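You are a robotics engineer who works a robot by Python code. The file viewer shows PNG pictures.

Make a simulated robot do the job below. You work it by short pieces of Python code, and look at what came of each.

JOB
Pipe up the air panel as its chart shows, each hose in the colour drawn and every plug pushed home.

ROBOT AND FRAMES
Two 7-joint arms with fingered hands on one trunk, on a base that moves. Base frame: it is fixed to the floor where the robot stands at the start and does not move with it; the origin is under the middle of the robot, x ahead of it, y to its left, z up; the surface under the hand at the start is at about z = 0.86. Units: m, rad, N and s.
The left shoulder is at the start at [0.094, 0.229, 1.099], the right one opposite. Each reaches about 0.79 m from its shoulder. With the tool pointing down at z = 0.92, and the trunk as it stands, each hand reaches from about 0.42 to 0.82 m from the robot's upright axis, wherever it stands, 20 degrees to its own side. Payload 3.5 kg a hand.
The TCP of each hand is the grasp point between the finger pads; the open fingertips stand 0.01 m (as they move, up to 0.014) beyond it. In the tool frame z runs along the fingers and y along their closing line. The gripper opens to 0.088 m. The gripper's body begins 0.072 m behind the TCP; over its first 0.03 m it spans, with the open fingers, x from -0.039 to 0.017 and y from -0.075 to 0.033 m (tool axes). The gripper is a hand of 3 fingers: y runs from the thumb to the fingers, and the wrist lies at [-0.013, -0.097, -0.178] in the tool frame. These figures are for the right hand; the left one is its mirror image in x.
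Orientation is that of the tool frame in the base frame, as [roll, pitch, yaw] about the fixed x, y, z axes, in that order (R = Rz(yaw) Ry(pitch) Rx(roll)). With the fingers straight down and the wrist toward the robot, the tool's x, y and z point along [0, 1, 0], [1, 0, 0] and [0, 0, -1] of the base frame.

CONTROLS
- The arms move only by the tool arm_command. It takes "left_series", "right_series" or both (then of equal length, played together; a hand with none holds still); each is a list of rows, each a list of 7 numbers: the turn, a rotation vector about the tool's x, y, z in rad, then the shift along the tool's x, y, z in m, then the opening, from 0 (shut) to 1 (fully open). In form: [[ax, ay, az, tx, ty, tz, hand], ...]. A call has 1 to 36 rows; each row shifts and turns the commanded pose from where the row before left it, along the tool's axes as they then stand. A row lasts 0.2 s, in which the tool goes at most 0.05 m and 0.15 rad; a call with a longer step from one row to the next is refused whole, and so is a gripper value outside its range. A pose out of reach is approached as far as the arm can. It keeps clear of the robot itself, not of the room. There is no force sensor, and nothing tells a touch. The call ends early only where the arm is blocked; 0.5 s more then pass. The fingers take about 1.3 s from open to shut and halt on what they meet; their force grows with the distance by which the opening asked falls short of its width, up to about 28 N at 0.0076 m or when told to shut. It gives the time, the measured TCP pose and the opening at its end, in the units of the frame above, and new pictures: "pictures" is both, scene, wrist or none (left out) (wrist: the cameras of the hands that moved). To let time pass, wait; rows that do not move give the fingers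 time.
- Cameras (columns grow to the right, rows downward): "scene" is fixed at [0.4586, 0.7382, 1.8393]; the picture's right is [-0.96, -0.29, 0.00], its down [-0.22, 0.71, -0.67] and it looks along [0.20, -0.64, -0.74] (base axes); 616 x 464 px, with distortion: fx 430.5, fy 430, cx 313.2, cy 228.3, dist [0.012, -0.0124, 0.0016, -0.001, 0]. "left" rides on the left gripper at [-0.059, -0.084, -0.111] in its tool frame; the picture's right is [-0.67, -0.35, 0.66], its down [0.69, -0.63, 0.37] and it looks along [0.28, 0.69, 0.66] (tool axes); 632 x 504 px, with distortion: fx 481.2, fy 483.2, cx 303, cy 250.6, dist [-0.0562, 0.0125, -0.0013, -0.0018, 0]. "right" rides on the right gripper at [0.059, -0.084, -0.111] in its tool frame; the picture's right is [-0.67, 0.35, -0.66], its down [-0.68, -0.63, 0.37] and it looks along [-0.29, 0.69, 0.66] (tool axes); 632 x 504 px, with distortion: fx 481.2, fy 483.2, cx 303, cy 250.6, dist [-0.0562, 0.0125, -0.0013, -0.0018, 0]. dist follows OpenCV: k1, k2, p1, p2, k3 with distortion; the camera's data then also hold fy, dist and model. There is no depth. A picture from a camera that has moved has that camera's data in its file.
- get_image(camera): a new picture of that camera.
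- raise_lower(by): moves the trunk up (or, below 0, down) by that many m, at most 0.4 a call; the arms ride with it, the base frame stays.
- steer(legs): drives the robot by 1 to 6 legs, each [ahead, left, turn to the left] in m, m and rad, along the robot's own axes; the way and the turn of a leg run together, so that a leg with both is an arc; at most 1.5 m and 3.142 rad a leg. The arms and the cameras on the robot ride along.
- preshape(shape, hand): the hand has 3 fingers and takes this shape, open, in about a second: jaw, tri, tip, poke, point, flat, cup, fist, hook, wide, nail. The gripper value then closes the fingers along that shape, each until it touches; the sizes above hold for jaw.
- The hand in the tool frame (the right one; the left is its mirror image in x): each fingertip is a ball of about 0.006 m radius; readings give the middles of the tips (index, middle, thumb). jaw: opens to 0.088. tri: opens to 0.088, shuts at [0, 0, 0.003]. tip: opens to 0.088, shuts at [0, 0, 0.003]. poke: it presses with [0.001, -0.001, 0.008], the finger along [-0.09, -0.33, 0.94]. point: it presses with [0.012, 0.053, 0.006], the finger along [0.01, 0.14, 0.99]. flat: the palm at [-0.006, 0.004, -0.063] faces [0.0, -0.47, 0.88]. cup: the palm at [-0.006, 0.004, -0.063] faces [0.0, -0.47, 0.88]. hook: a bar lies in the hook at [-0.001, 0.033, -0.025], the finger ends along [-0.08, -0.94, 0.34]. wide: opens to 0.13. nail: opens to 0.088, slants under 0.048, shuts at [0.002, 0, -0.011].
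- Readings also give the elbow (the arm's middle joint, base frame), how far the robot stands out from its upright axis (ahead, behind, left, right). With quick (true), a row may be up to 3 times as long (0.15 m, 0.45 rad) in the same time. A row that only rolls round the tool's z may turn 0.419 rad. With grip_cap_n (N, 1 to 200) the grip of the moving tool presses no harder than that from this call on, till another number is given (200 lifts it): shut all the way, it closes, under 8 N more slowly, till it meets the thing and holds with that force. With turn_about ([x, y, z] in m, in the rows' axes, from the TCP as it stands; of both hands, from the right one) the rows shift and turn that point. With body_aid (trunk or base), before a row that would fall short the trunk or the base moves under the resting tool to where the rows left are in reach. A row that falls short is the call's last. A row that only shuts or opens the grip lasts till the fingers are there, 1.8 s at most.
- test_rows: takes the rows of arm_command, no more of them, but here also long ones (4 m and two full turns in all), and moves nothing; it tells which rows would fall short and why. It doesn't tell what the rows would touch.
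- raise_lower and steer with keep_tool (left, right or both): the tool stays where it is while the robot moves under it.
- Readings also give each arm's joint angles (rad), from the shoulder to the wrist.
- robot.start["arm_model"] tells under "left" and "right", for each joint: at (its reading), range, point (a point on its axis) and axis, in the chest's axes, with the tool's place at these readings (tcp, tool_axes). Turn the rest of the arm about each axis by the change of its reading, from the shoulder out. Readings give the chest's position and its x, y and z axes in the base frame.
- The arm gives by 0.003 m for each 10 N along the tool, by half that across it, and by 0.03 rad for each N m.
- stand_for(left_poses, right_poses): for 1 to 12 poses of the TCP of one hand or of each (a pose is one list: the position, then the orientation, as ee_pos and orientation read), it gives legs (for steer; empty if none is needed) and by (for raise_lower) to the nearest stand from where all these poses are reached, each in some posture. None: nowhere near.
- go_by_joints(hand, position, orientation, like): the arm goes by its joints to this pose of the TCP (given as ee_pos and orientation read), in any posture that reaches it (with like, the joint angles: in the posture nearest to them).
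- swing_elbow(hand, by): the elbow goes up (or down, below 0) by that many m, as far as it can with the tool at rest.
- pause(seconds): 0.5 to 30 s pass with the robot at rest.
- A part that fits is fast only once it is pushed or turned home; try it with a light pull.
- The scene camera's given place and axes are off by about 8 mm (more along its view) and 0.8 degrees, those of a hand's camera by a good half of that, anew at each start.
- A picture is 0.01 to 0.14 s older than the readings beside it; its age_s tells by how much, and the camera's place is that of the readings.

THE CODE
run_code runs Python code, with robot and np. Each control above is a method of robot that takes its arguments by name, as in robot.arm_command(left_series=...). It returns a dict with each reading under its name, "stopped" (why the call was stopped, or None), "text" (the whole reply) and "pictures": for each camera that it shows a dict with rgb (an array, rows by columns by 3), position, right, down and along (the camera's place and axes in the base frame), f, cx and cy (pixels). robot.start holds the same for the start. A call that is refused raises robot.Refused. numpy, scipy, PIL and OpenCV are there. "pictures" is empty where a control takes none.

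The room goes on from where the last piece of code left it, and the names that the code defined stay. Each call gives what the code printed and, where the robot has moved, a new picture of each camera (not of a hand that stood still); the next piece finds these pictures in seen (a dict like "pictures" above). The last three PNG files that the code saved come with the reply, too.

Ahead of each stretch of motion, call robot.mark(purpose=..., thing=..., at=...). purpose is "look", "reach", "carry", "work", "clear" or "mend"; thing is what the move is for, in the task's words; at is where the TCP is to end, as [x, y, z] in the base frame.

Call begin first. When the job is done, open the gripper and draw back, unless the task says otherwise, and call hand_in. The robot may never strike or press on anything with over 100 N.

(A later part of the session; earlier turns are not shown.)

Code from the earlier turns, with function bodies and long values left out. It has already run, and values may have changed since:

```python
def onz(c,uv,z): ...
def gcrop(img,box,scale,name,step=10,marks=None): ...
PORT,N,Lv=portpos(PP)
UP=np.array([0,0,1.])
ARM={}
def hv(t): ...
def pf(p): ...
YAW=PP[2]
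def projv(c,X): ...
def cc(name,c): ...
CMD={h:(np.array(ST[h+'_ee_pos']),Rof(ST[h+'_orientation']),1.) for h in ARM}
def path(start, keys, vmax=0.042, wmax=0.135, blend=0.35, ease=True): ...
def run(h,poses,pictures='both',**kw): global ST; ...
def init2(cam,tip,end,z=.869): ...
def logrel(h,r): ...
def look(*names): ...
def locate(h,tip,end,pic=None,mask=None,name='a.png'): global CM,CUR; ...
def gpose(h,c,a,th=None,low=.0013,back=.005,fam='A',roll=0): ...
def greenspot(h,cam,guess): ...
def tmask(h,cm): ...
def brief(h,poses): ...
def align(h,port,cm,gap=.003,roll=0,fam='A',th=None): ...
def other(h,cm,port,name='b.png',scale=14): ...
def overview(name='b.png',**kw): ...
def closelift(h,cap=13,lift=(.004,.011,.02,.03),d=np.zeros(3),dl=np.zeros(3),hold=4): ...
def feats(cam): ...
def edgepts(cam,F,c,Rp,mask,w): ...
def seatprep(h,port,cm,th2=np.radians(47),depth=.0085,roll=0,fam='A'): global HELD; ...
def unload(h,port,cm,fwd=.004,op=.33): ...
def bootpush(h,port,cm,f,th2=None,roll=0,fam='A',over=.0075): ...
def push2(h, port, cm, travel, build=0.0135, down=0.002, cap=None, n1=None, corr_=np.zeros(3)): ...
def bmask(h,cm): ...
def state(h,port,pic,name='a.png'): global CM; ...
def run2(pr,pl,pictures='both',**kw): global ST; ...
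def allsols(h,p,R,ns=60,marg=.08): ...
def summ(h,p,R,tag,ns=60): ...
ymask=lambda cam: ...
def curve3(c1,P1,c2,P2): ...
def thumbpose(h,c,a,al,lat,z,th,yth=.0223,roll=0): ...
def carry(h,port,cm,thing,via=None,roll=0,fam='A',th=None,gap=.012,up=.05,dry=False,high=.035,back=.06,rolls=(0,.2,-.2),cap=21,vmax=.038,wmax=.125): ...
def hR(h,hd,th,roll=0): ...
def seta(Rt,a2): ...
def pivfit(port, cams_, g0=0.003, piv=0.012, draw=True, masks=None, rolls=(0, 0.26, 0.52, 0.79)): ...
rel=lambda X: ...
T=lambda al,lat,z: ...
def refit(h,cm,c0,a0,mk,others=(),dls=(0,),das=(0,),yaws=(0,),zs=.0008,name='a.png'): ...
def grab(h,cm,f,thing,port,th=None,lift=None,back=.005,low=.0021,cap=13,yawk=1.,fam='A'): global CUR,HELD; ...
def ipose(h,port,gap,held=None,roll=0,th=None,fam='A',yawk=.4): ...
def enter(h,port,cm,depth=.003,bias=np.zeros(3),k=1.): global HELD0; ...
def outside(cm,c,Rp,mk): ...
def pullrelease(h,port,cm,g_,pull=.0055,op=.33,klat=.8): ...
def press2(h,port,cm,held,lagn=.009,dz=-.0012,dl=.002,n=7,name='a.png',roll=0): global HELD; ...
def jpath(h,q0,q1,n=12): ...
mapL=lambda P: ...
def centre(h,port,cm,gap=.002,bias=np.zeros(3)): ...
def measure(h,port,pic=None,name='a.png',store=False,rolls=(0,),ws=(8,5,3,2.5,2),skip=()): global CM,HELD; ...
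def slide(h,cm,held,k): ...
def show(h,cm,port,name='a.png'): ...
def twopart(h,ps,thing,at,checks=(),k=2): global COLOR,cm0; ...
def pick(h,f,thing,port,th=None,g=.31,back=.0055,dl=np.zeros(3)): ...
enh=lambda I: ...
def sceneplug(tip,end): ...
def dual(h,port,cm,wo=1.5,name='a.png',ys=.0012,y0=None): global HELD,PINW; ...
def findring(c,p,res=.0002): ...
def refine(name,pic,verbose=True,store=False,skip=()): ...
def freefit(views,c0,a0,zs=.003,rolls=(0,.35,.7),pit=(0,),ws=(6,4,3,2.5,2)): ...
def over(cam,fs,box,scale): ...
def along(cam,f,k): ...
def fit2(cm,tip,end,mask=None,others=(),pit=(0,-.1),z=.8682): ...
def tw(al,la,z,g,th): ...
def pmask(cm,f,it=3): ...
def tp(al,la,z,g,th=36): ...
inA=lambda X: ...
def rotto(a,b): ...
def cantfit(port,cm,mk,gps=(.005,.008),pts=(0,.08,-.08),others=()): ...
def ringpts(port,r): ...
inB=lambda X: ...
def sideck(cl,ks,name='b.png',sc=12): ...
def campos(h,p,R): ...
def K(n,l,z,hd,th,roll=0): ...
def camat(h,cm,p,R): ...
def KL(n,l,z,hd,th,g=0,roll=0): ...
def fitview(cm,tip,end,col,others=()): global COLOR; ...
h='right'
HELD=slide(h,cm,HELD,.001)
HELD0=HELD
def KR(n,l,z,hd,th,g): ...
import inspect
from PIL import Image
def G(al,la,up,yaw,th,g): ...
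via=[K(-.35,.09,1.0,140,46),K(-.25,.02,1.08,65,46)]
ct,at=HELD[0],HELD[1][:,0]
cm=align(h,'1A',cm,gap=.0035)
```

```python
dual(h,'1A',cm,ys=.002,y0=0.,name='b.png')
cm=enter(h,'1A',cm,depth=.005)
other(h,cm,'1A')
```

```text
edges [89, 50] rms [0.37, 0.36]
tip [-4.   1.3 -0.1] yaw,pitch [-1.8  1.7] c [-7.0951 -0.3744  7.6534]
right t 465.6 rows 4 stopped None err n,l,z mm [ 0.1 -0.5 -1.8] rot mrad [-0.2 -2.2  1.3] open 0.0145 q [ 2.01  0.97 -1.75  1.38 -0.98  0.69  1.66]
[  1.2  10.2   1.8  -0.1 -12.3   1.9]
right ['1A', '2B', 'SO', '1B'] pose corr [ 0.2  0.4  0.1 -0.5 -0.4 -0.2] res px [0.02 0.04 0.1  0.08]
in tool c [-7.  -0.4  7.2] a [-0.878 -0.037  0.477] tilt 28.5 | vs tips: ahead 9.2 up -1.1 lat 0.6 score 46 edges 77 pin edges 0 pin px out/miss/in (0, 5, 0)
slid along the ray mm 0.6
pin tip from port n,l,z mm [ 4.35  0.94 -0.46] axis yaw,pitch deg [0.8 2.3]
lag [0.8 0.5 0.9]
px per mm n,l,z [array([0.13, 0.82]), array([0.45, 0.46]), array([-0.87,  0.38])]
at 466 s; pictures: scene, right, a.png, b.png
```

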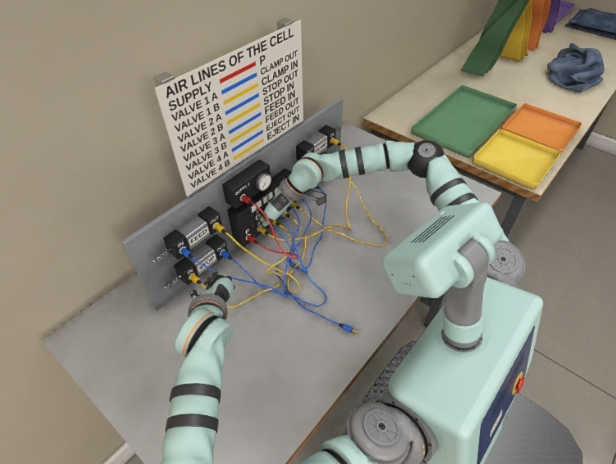

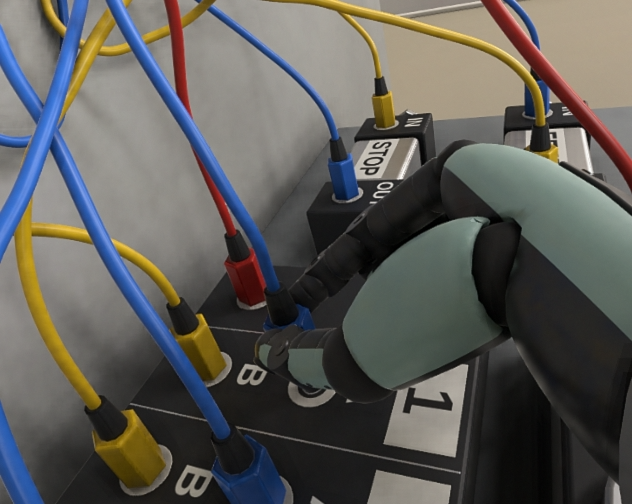

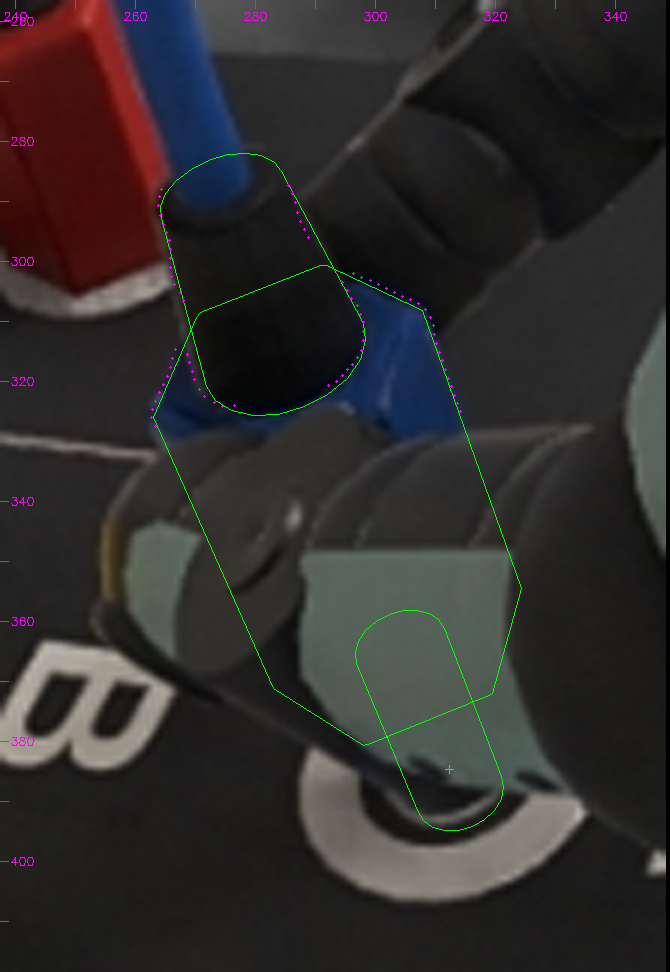

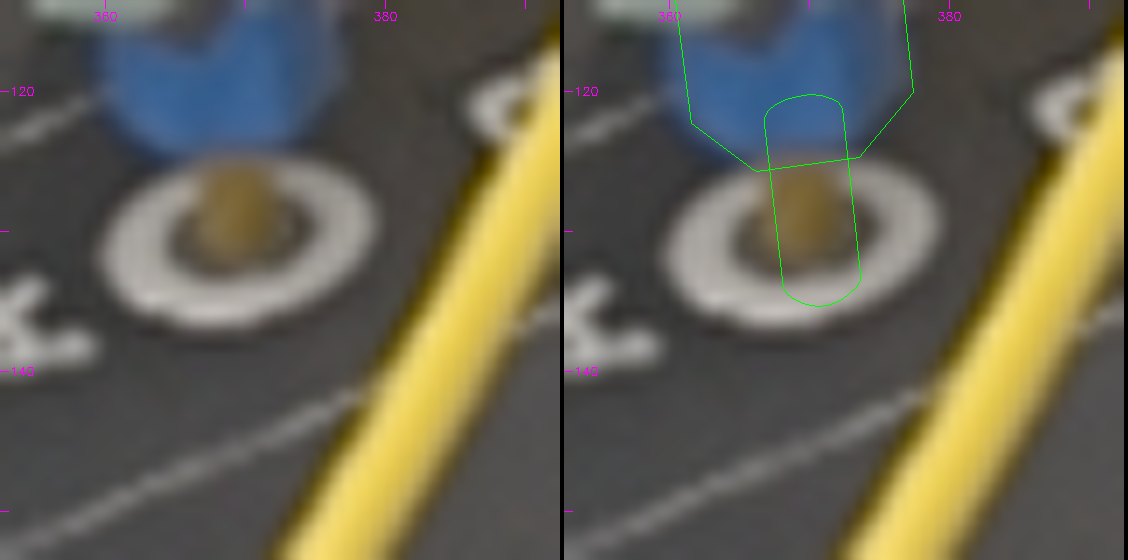

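```python
HELD=HELD0
cm=seatprep(h,'1A',cm,np.radians(45),depth=.0085)
other(h,cm,'1A')
```

```text
right t 467.3 rows 6 stopped None err n,l,z mm [-0.1  0.9 -0.5] rot mrad [-2.3  5.4 -1.7] open 0.0117 q [ 2.14  1.01 -1.97  1.58 -1.15  0.25  2.03]
[  1.2  10.2   1.8  -0.6 -10.4   2.5]
right ['1A', '2B', 'P', 'SO', '1B'] pose corr [-0.5  0.5  0.3  0.3 -1.1 -1. ] res px [0.03 0.14 0.09 0.11 0.08]
in tool c [-4.8 -0.9  8.4] a [-0.681  0.015  0.732] tilt 47.1 | vs tips: ahead 8.0 up -0.5 lat -0.8 score 22 edges 75 pin edges 0 pin px out/miss/in (0, 30, 0)
slid along the ray mm 2.3
pin tip from port n,l,z mm [ 9.4   0.92 -0.91] axis yaw,pitch deg [ 1.1 -2.3]
lag [-0.5 -0.4 -0.6]
px per mm n,l,z [array([0.13, 0.82]), array([0.45, 0.46]), array([-0.87,  0.38])]
at 467 s; pictures: scene, right, a.png, b.png
```

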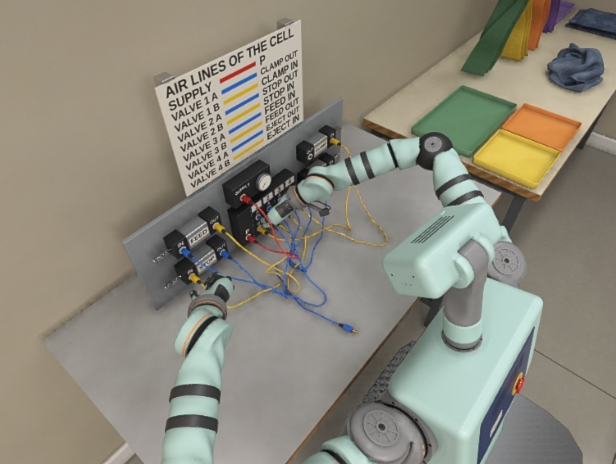

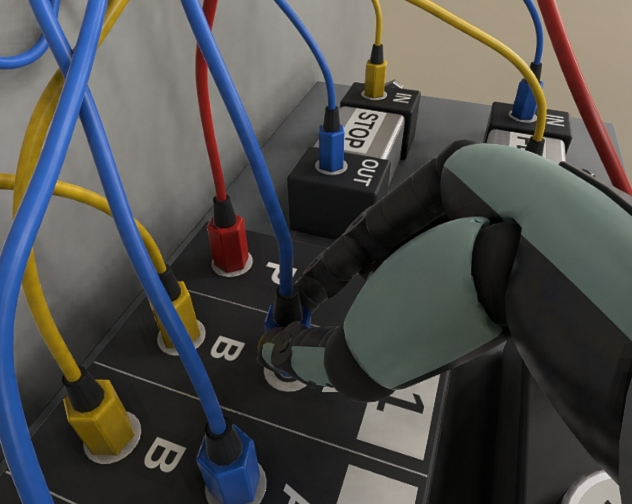

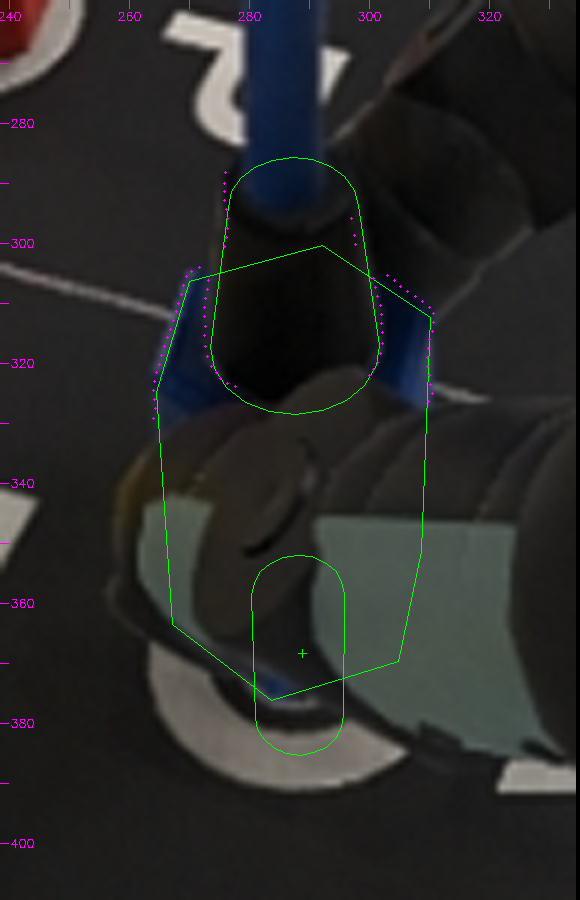

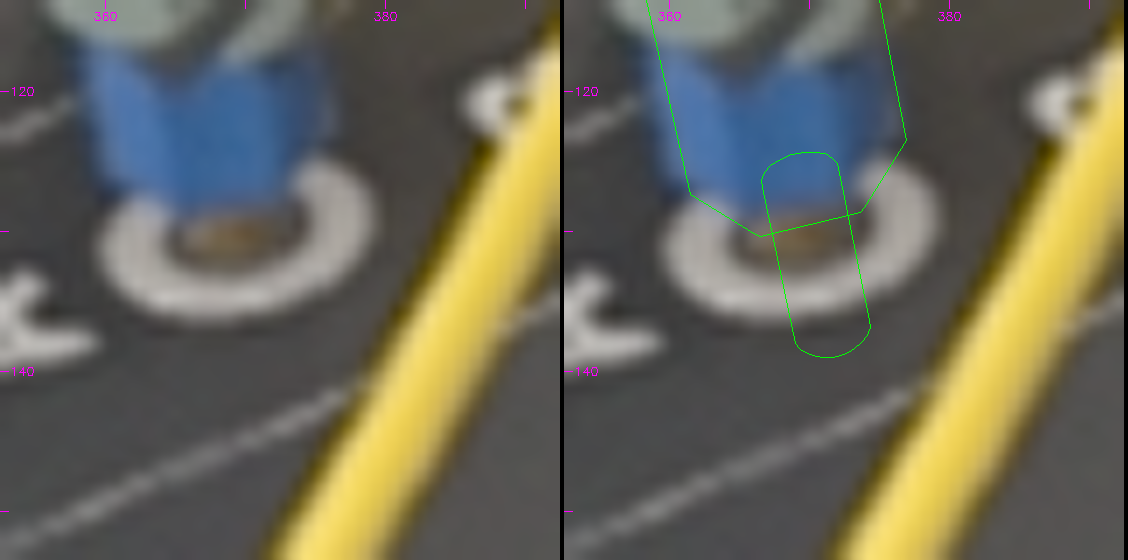

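```python
YFIX=-.001
dual(h,'1A',cm,ys=.002,name='c.png')
HELD0=HELD
cm,g=press2(h,'1A',cm,HELD0,lagn=.012,dl=.0015,dz=-.0012,n=6)
other(h,cm,'1A')
```

```text
edges [75, 35] rms [0.48, 0.38]
tip [ 8.  -0.5  0.6] yaw,pitch [-0.2 -0.4] c [-5.1831 -0.4524  8.6775]
to go 6.2 lat [ 0.   0.4 -0.8]
right t 468.9 rows 6 stopped None err n,l,z mm [-8.8  0.   2.7] rot mrad [-0.6  5.4 -4.7] open 0.0105 q [ 2.06  0.99 -1.88  1.5  -1.12  0.32  1.91]
[  0.7   8.5   2.2   1.1 -10.    1.7]
right ['2B', 'P', 'SO', '1B'] pose corr [ 1.2  0.7 -0.4 -0.7  1.5 -0.1] res px [0.08 0.04 0.07 0.09]
lag [ 8.3 -1.1 -1.9] tips from face [-16.3   0.    0.9]
gap mm 0.1 score 44 [-12.1  -0.1  -0.1]
1A gap mm 0.7 score 45 centre [-12.7  -0.4   0.1] yaw,pitch [ 1.2 -0.2]
px per mm n,l,z [array([0.12, 0.81]), array([0.45, 0.46]), array([-0.87,  0.38])]
at 469 s; pictures: scene, right, c.png, a.png, b.png
```

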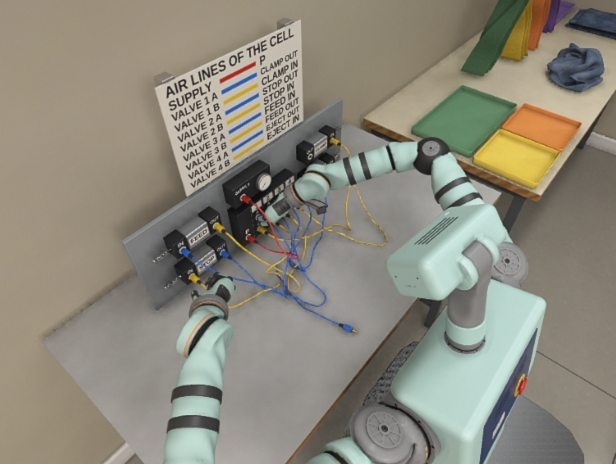

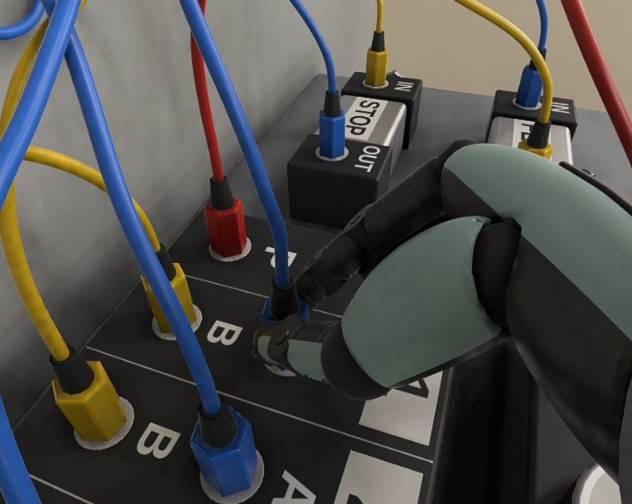

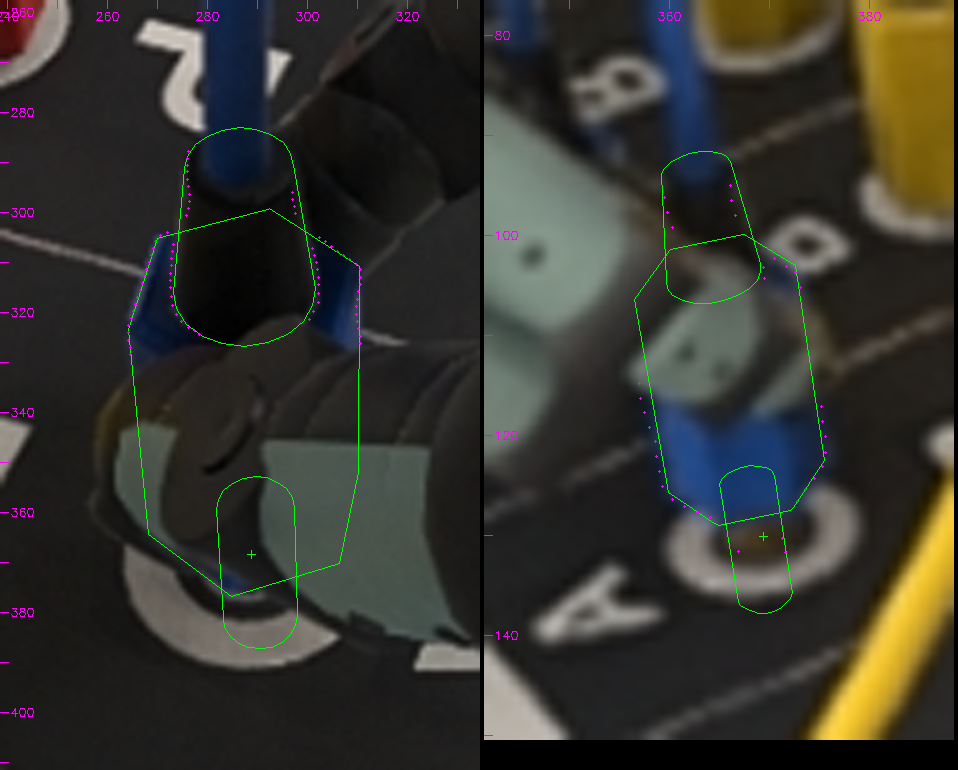

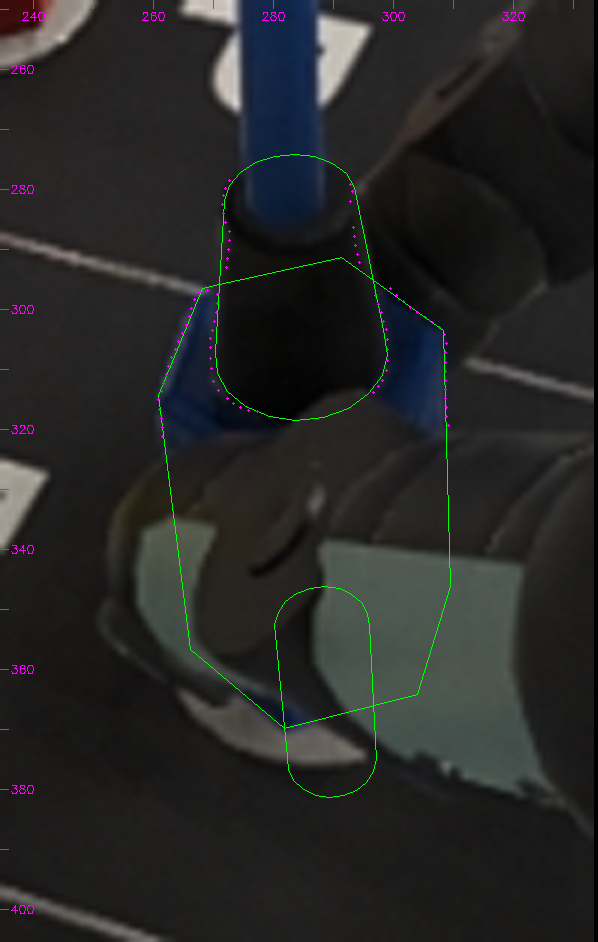

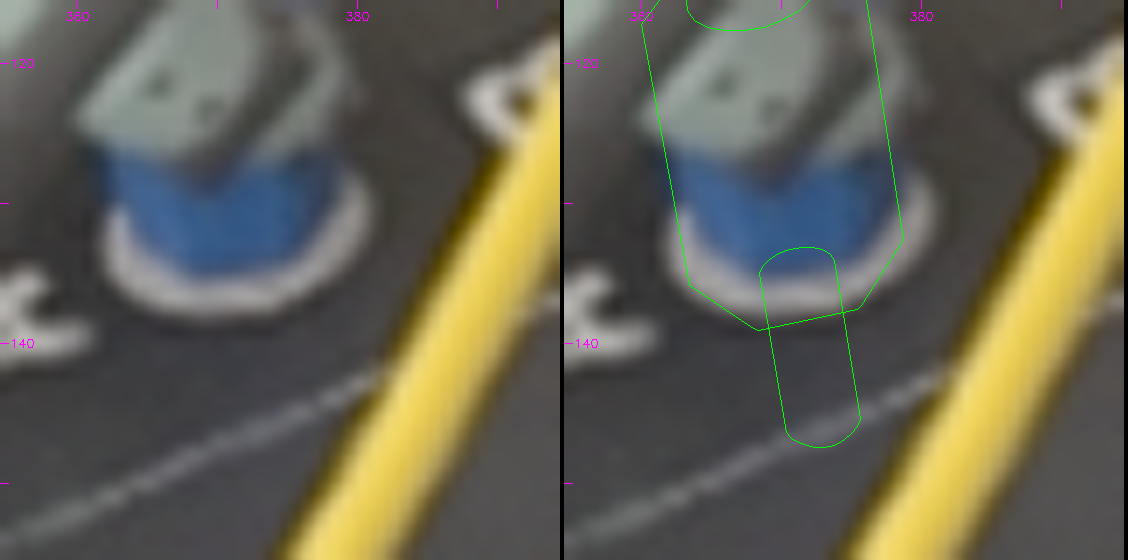

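```python
cm,g=pullrelease(h,'1A',cm,g)
YFIX=None
sc=look('scene')['scene'];Image.fromarray(gcrop(sc['rgb'],(200,180,420,350),5,None)).save('b.png')
cl=refine('left',look('left')['left'],verbose=False); sideck(cl,['1A','2A','1B','P','S'],'c.png')
```

```text
right t 470.0 rows 3 stopped None err n,l,z mm [ 1.8 -0.2 -0.9] rot mrad [ 0.2 -0.5 -1.8] open 0.01 q [ 2.11  1.   -1.94  1.56 -1.14  0.27  1.99]
[ 1.1  9.8  3.  -0.4 -9.8  2.2]
pull lag [-2.2  0.1  0.4]
gap mm 0.4 score 31 [-12.4  -0.1  -0.2]
right t 471.5 rows 1 stopped None err n,l,z mm [ 1.   0.2 -0.8] rot mrad [ 0.8 -0.6 -3.3] open 0.0311 q [ 2.11  1.   -1.94  1.56 -1.14  0.27  1.99]
[  0.2  21.7   2.9   0.2 -21.5   2.5]
gap mm 0.3 score 59 [-12.3  -0.2  -0.3]
at 471 s; pictures: scene, right, a.png, b.png, c.png
```

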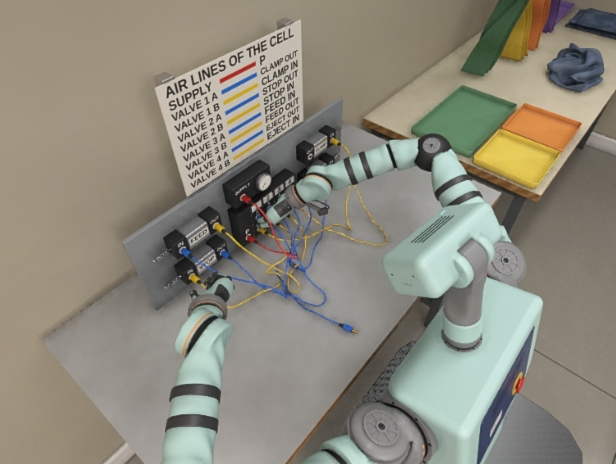

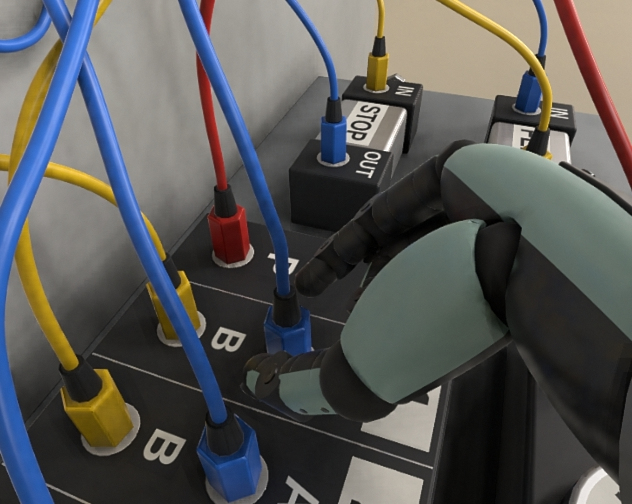

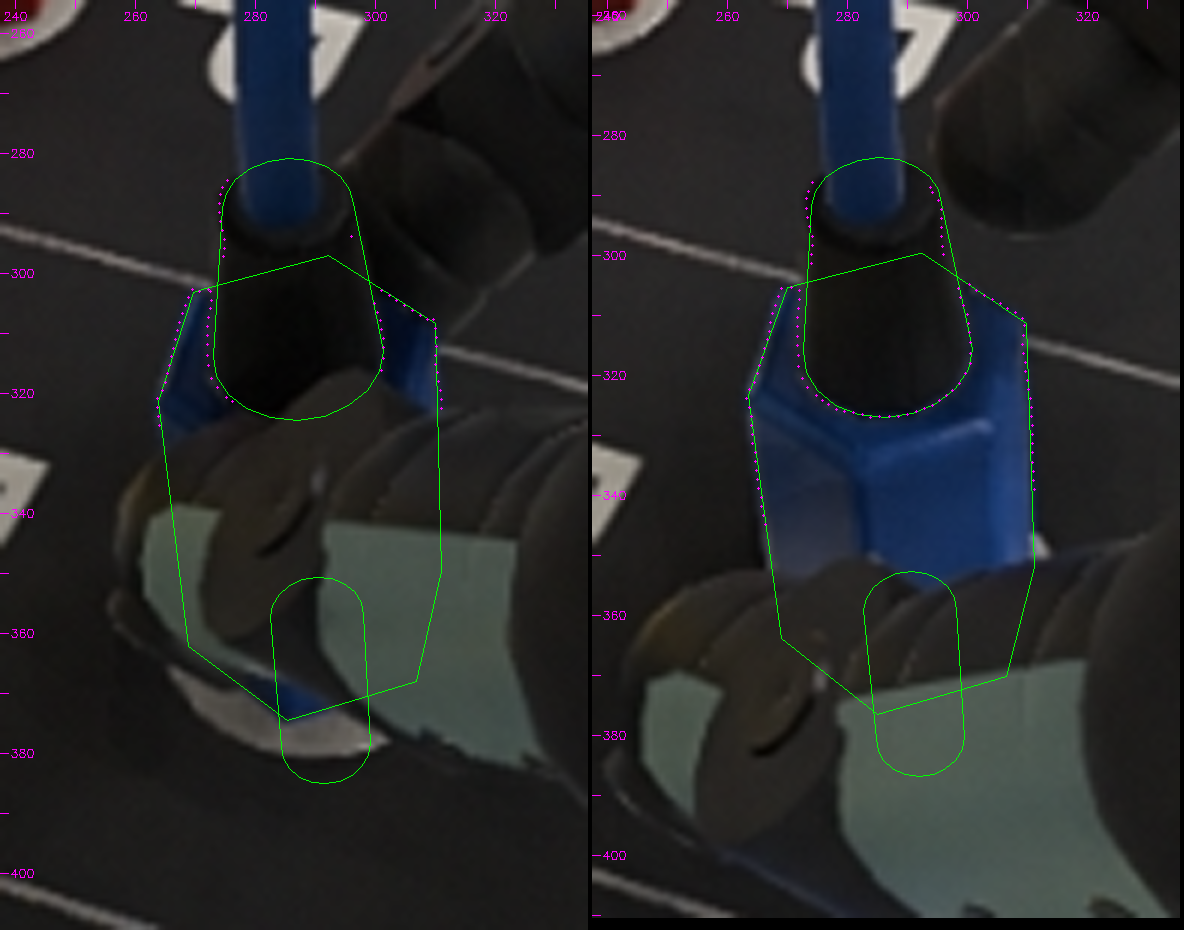

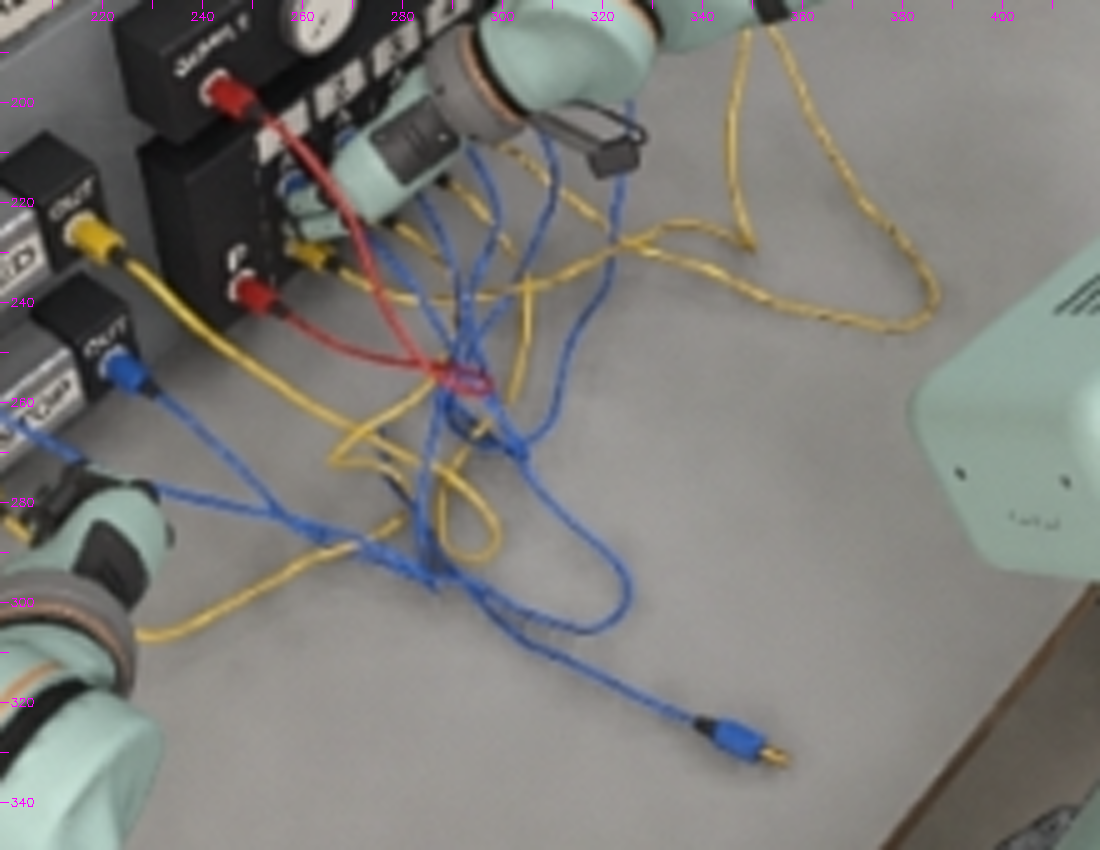

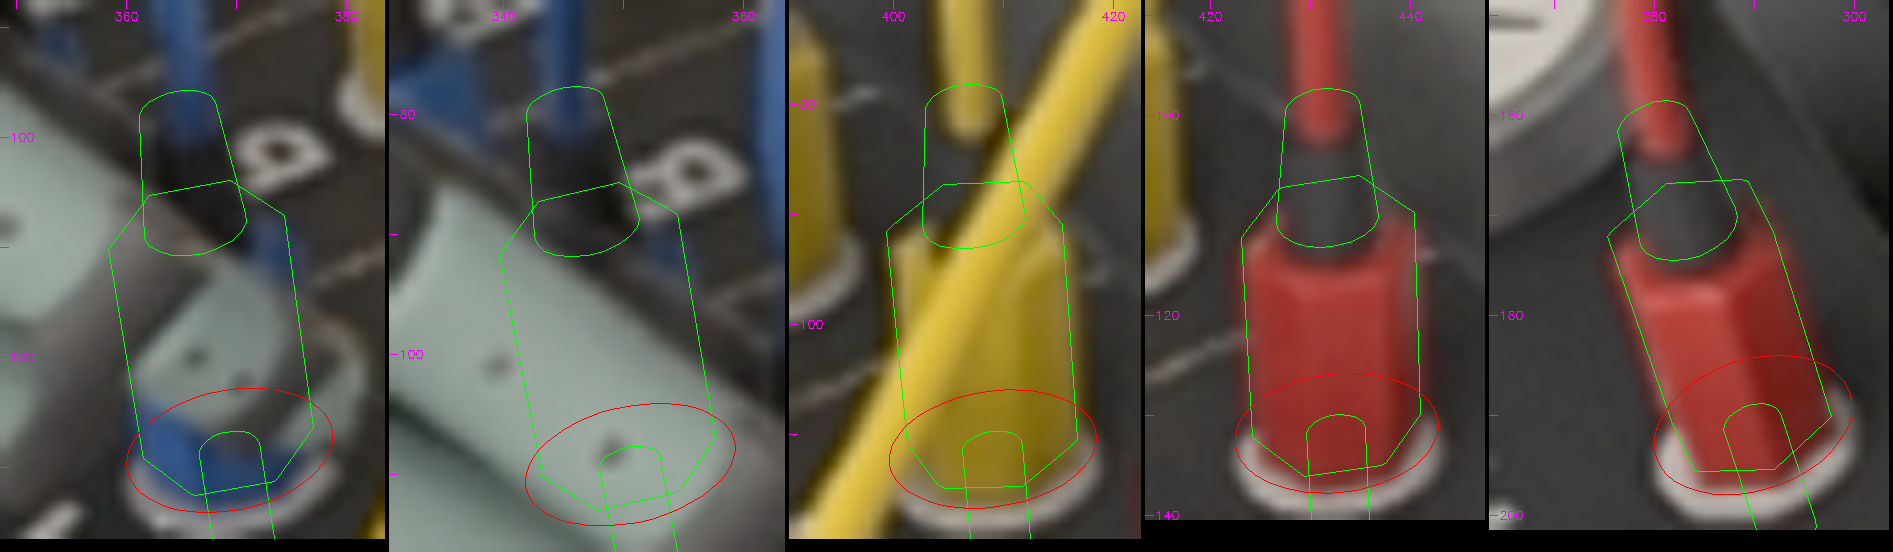

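```python
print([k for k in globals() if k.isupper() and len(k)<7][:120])
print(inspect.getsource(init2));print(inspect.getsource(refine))
Image.fromarray(gcrop(sc['rgb'],(255,235,365,340),10,None)).save('b.png')
```

```text
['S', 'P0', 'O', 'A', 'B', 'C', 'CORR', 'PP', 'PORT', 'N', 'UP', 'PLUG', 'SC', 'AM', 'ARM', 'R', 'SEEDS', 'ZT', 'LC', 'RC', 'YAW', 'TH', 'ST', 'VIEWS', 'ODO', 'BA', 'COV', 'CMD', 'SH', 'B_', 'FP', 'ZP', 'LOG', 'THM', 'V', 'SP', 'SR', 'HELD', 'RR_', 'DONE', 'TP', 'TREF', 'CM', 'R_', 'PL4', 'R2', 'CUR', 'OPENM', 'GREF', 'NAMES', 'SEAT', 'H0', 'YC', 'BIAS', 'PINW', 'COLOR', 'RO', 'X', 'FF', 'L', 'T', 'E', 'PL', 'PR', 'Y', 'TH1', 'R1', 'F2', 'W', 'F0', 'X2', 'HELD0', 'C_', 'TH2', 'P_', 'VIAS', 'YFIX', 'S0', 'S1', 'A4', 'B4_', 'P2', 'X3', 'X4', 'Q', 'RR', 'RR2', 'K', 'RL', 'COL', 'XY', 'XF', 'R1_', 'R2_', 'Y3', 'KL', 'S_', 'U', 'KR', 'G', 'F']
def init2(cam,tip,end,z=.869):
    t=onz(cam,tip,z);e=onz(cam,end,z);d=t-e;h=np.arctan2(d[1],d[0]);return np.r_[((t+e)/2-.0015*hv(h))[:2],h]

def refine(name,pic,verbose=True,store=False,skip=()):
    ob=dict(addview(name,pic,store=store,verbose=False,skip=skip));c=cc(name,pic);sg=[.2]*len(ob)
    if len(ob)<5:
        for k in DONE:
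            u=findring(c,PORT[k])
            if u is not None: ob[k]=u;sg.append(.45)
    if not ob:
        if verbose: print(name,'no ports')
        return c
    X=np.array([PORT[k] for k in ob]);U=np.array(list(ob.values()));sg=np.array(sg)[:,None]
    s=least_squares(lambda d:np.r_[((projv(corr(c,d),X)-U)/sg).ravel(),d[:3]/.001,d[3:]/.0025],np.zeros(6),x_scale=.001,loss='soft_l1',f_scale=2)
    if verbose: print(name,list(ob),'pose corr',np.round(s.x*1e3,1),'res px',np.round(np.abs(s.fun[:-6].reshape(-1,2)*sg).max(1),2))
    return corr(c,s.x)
at 471 s; pictures: b.png
```

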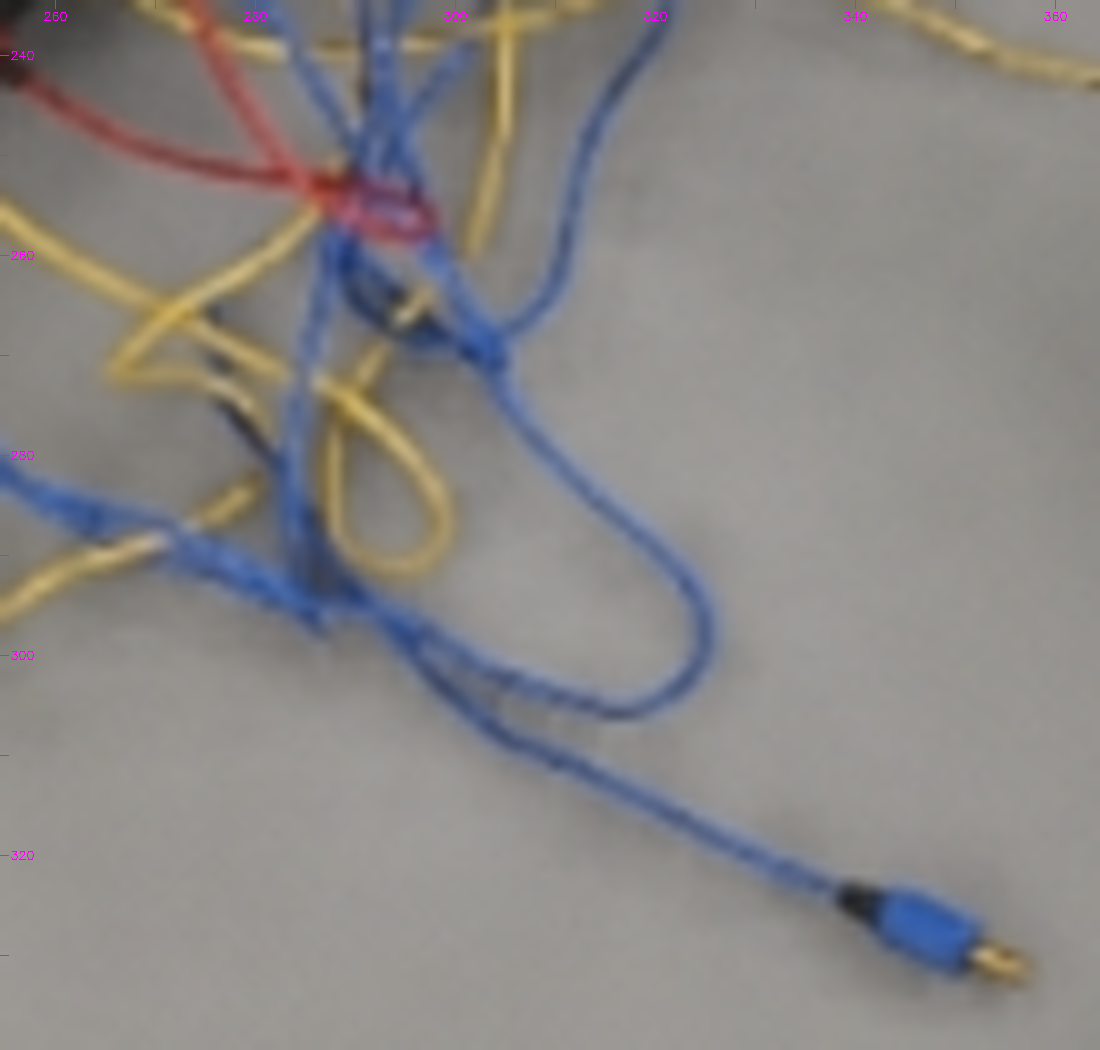

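```python
scc=cc('scene',sc)
q=init2(scc,(357,331.5),(338.5,324),.8675);print(pf(np.r_[q[:2],.8675]),np.degrees(q[2]-YAW))
for uv in [(275,266),(276,276),(286,292),(295,298),(305,308),(316,305),(325,297),(296,290)]: print(uv,pf(onz(scc,uv,.864)))
P_=pf(np.r_[q[:2],.8675]);hd=np.degrees(q[2]-YAW)%360
keys=[KR(-.045,.043,.992,0,45,.33),KR(-.13,.02,1.07,10,45,.36),KR(-.25,.03,1.08,80,45,.42),KR(-.33,.08,1.01,150,45,.42),KR(P_[0]+.004,P_[1],.928,hd-4,45,.42)]
ps=path(CMD[h],keys,vmax=.042,wmax=.135,blend=.5);print(len(ps),brief(h,path(CMD[h],keys+[KR(P_[0]+.006,P_[1],.867,hd,46,.31)],vmax=.08,wmax=.25,blend=.5)))
```

```text
[-0.374   0.1138  0.8675] 195.05726004823472
(275, 266) [-0.098   0.0869  0.864 ]
(276, 276) [-0.1243  0.1106  0.864 ]
(286, 292) [-0.1817  0.1321  0.864 ]
(295, 298) [-0.2131  0.1308  0.864 ]
(305, 308) [-0.2539  0.1372  0.864 ]
(316, 305) [-0.2701  0.1116  0.864 ]
(325, 297) [-0.2725  0.0769  0.864 ]
(296, 290) [-0.1981  0.1099  0.864 ]
29 every row is in reach
at 471 s; pictures: scene
```

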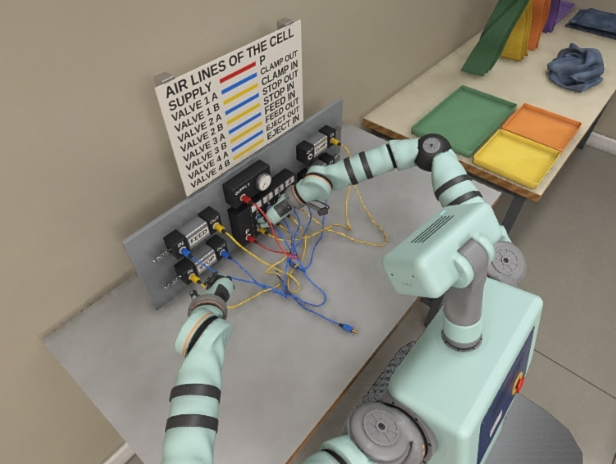

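```python
robot.mark(purpose='reach',thing='last blue hose plug',at=list(ps[-1][0]))
r=run(h,ps,pictures='wrist');logrel(h,r)
cm=refine(h,r['pictures'][h],store=False)
a=hv(q[2]);c=np.r_[q[:2],.8675];print(projv(cm,c+.0266*a),projv(cm,c-.0236*a))
sc=look('scene')['scene']
```

```text
right t 477.8 rows 29 stopped None err n,l,z mm [-1.2  0.5 -1. ] rot mrad [ 0.4  0.4 -0. ] open 0.0361 q [ 2.21  0.3  -1.83  1.52 -1.7   2.54 -1.6 ]
right no ports
[162.5936 329.7112] [125.4049 243.7144]
at 478 s; pictures: scene, right
```

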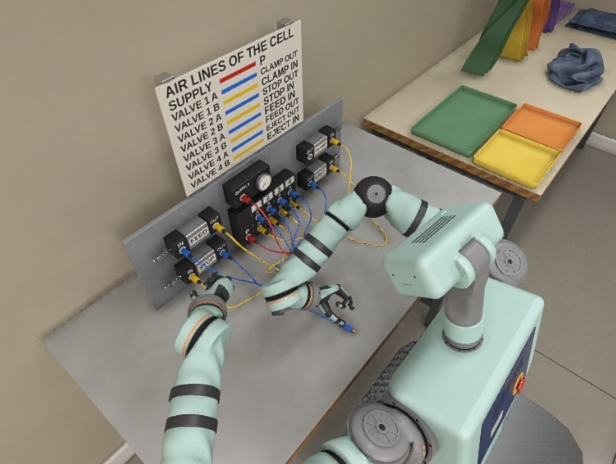

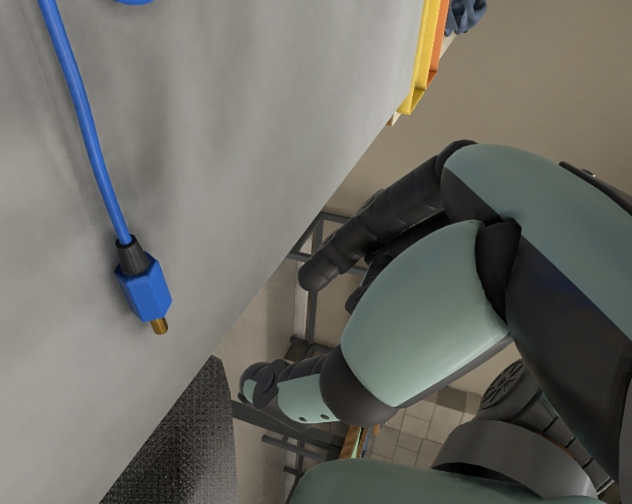

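```python
cm,f=locate(h,(162,332),(125,240),pic=r['pictures'][h],name='b.png')
f2=fit2(cm,(162,332),(125,240),z=.8675)
print(pf(f[0]),np.degrees(np.arctan2(f[1][:,0]@Lv,f[1][:,0]@N)))
print(ARM['right'] if False else [ (np.round(j['range'],2)) for j in robot.start['arm_model']['right']['joints']] if 'joints' in robot.start['arm_model']['right'] else robot.start['arm_model']['right'].keys())
pg,Rg=gpose(h,np.r_[f[0][:2],.8684],f[1][:,0],np.radians(46),.0026,.0055);print(brief(h,path(CMD[h],[(pg,Rg,.31)])))
```

```text
right no ports
plug n,l,z [-0.3734  0.1137  0.8673] heading -165.9 pitch -0.4 edges 183 rms 0.28
score 132 [-0.3734  0.1138  0.8673] heading -165.7 pitch -0.8 tip z 0.8670
[-0.3734  0.1137  0.8673] -165.8973479594893
dict_keys(['at', 'range', 'point', 'axis', 'slides', 'tcp', 'tool_axes'])
every row is in reach
at 478 s; pictures: scene, b.png
```

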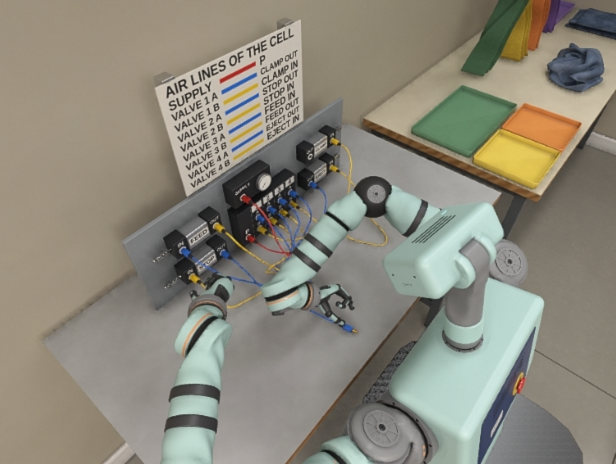

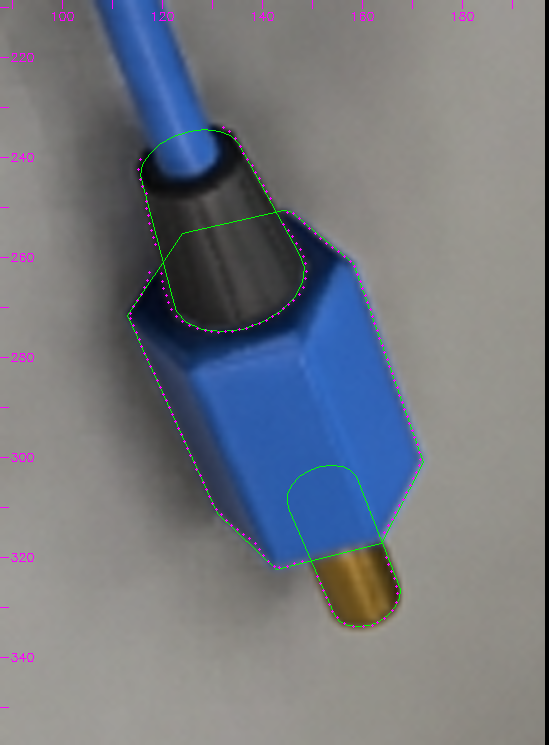

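```python
cm,fb=pick(h,(np.r_[f[0][:2],.8684],f[1]),'blue hose plug','CO',np.radians(46),g=.31,back=.0055)
```

```text
right t 478.9 rows 4 stopped None err n,l,z mm [-2.1  0.   1.4] rot mrad [-8.6  0.8  2.9] open 0.0232 q [ 2.1   0.21 -1.87  1.47 -1.74  2.45 -1.57]
[[0.0006, 0.0171, 0.0037], [-0.0071, -0.0029, -0.0397], [-0.0006, -0.0192, 0.0011]] [0.546, 0.183, 0.8695]
edges [119] rms [0.26]
plug vs tips: ahead 1.9 left -2.7 up 1.1 yaw -0.8 plug z 0.8679010132107675
NOT PICKED
at 479 s; pictures: scene, right, b.png
```

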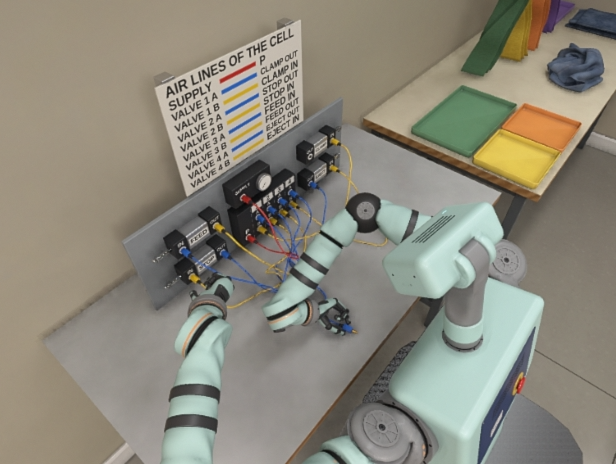

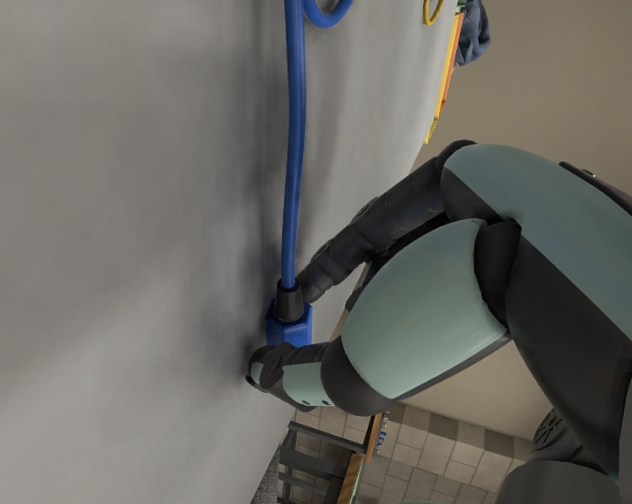

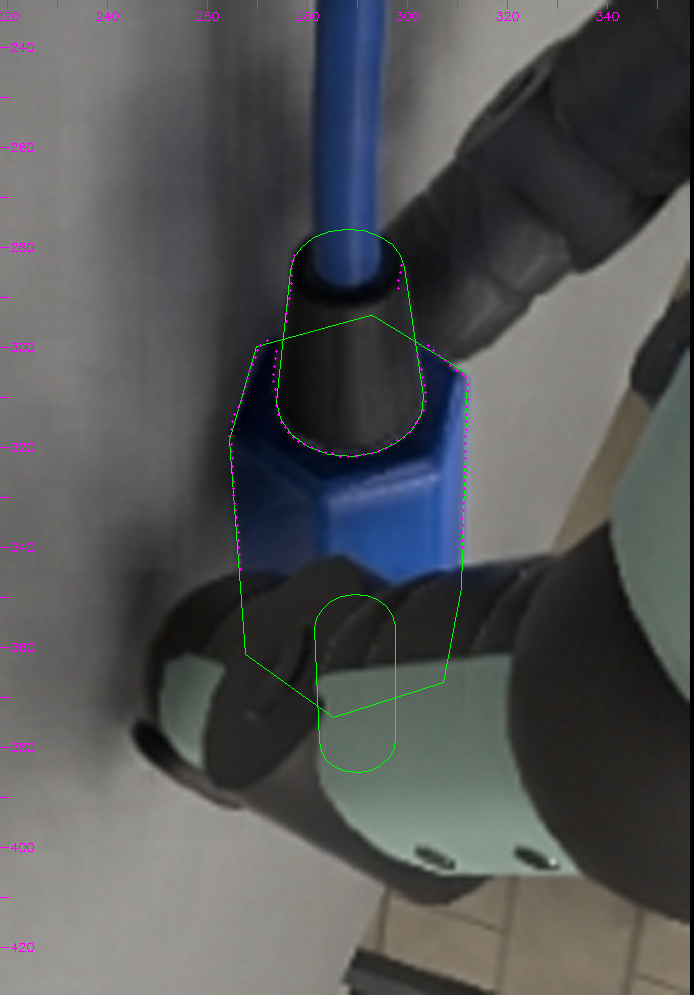

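```python
a=fb[1][:,0].copy();a[2]=0;a/=np.linalg.norm(a);s=np.cross(UP,a)
robot.mark(purpose='carry',thing='blue hose plug to CLAMP OUT',at=list(PORT['CO']-.04*N))
r=closelift(h,cap=13,d=-.0015*a-.0016*s-.0004*UP)
cm,_=measure(h,None,r['pictures'][h],rolls=(0,.26,.52,.79))
```

```text
right t 481.7 rows 9 stopped None err n,l,z mm [-1.4 -1.   2.3] rot mrad [-4.2  2.8  4.3] open 0.0129 q [ 2.18  0.23 -1.87  1.48 -1.72  2.49 -1.63]
[[0.0016, 0.0104, 0.0029], [-0.0074, -0.0022, -0.0494], [-0.0002, -0.0111, 0.0026]]
right no ports
in tool c [-5.2 -0.9  7.7] a [-0.729 -0.022  0.684] tilt 43.2 | vs tips: ahead 7.7 up 0.4 lat -0.5 score 70 edges 91 pin edges 15 pin px out/miss/in (0, 0, 94)
pinch y mm -0.7
at 482 s; pictures: scene, right, a.png
```

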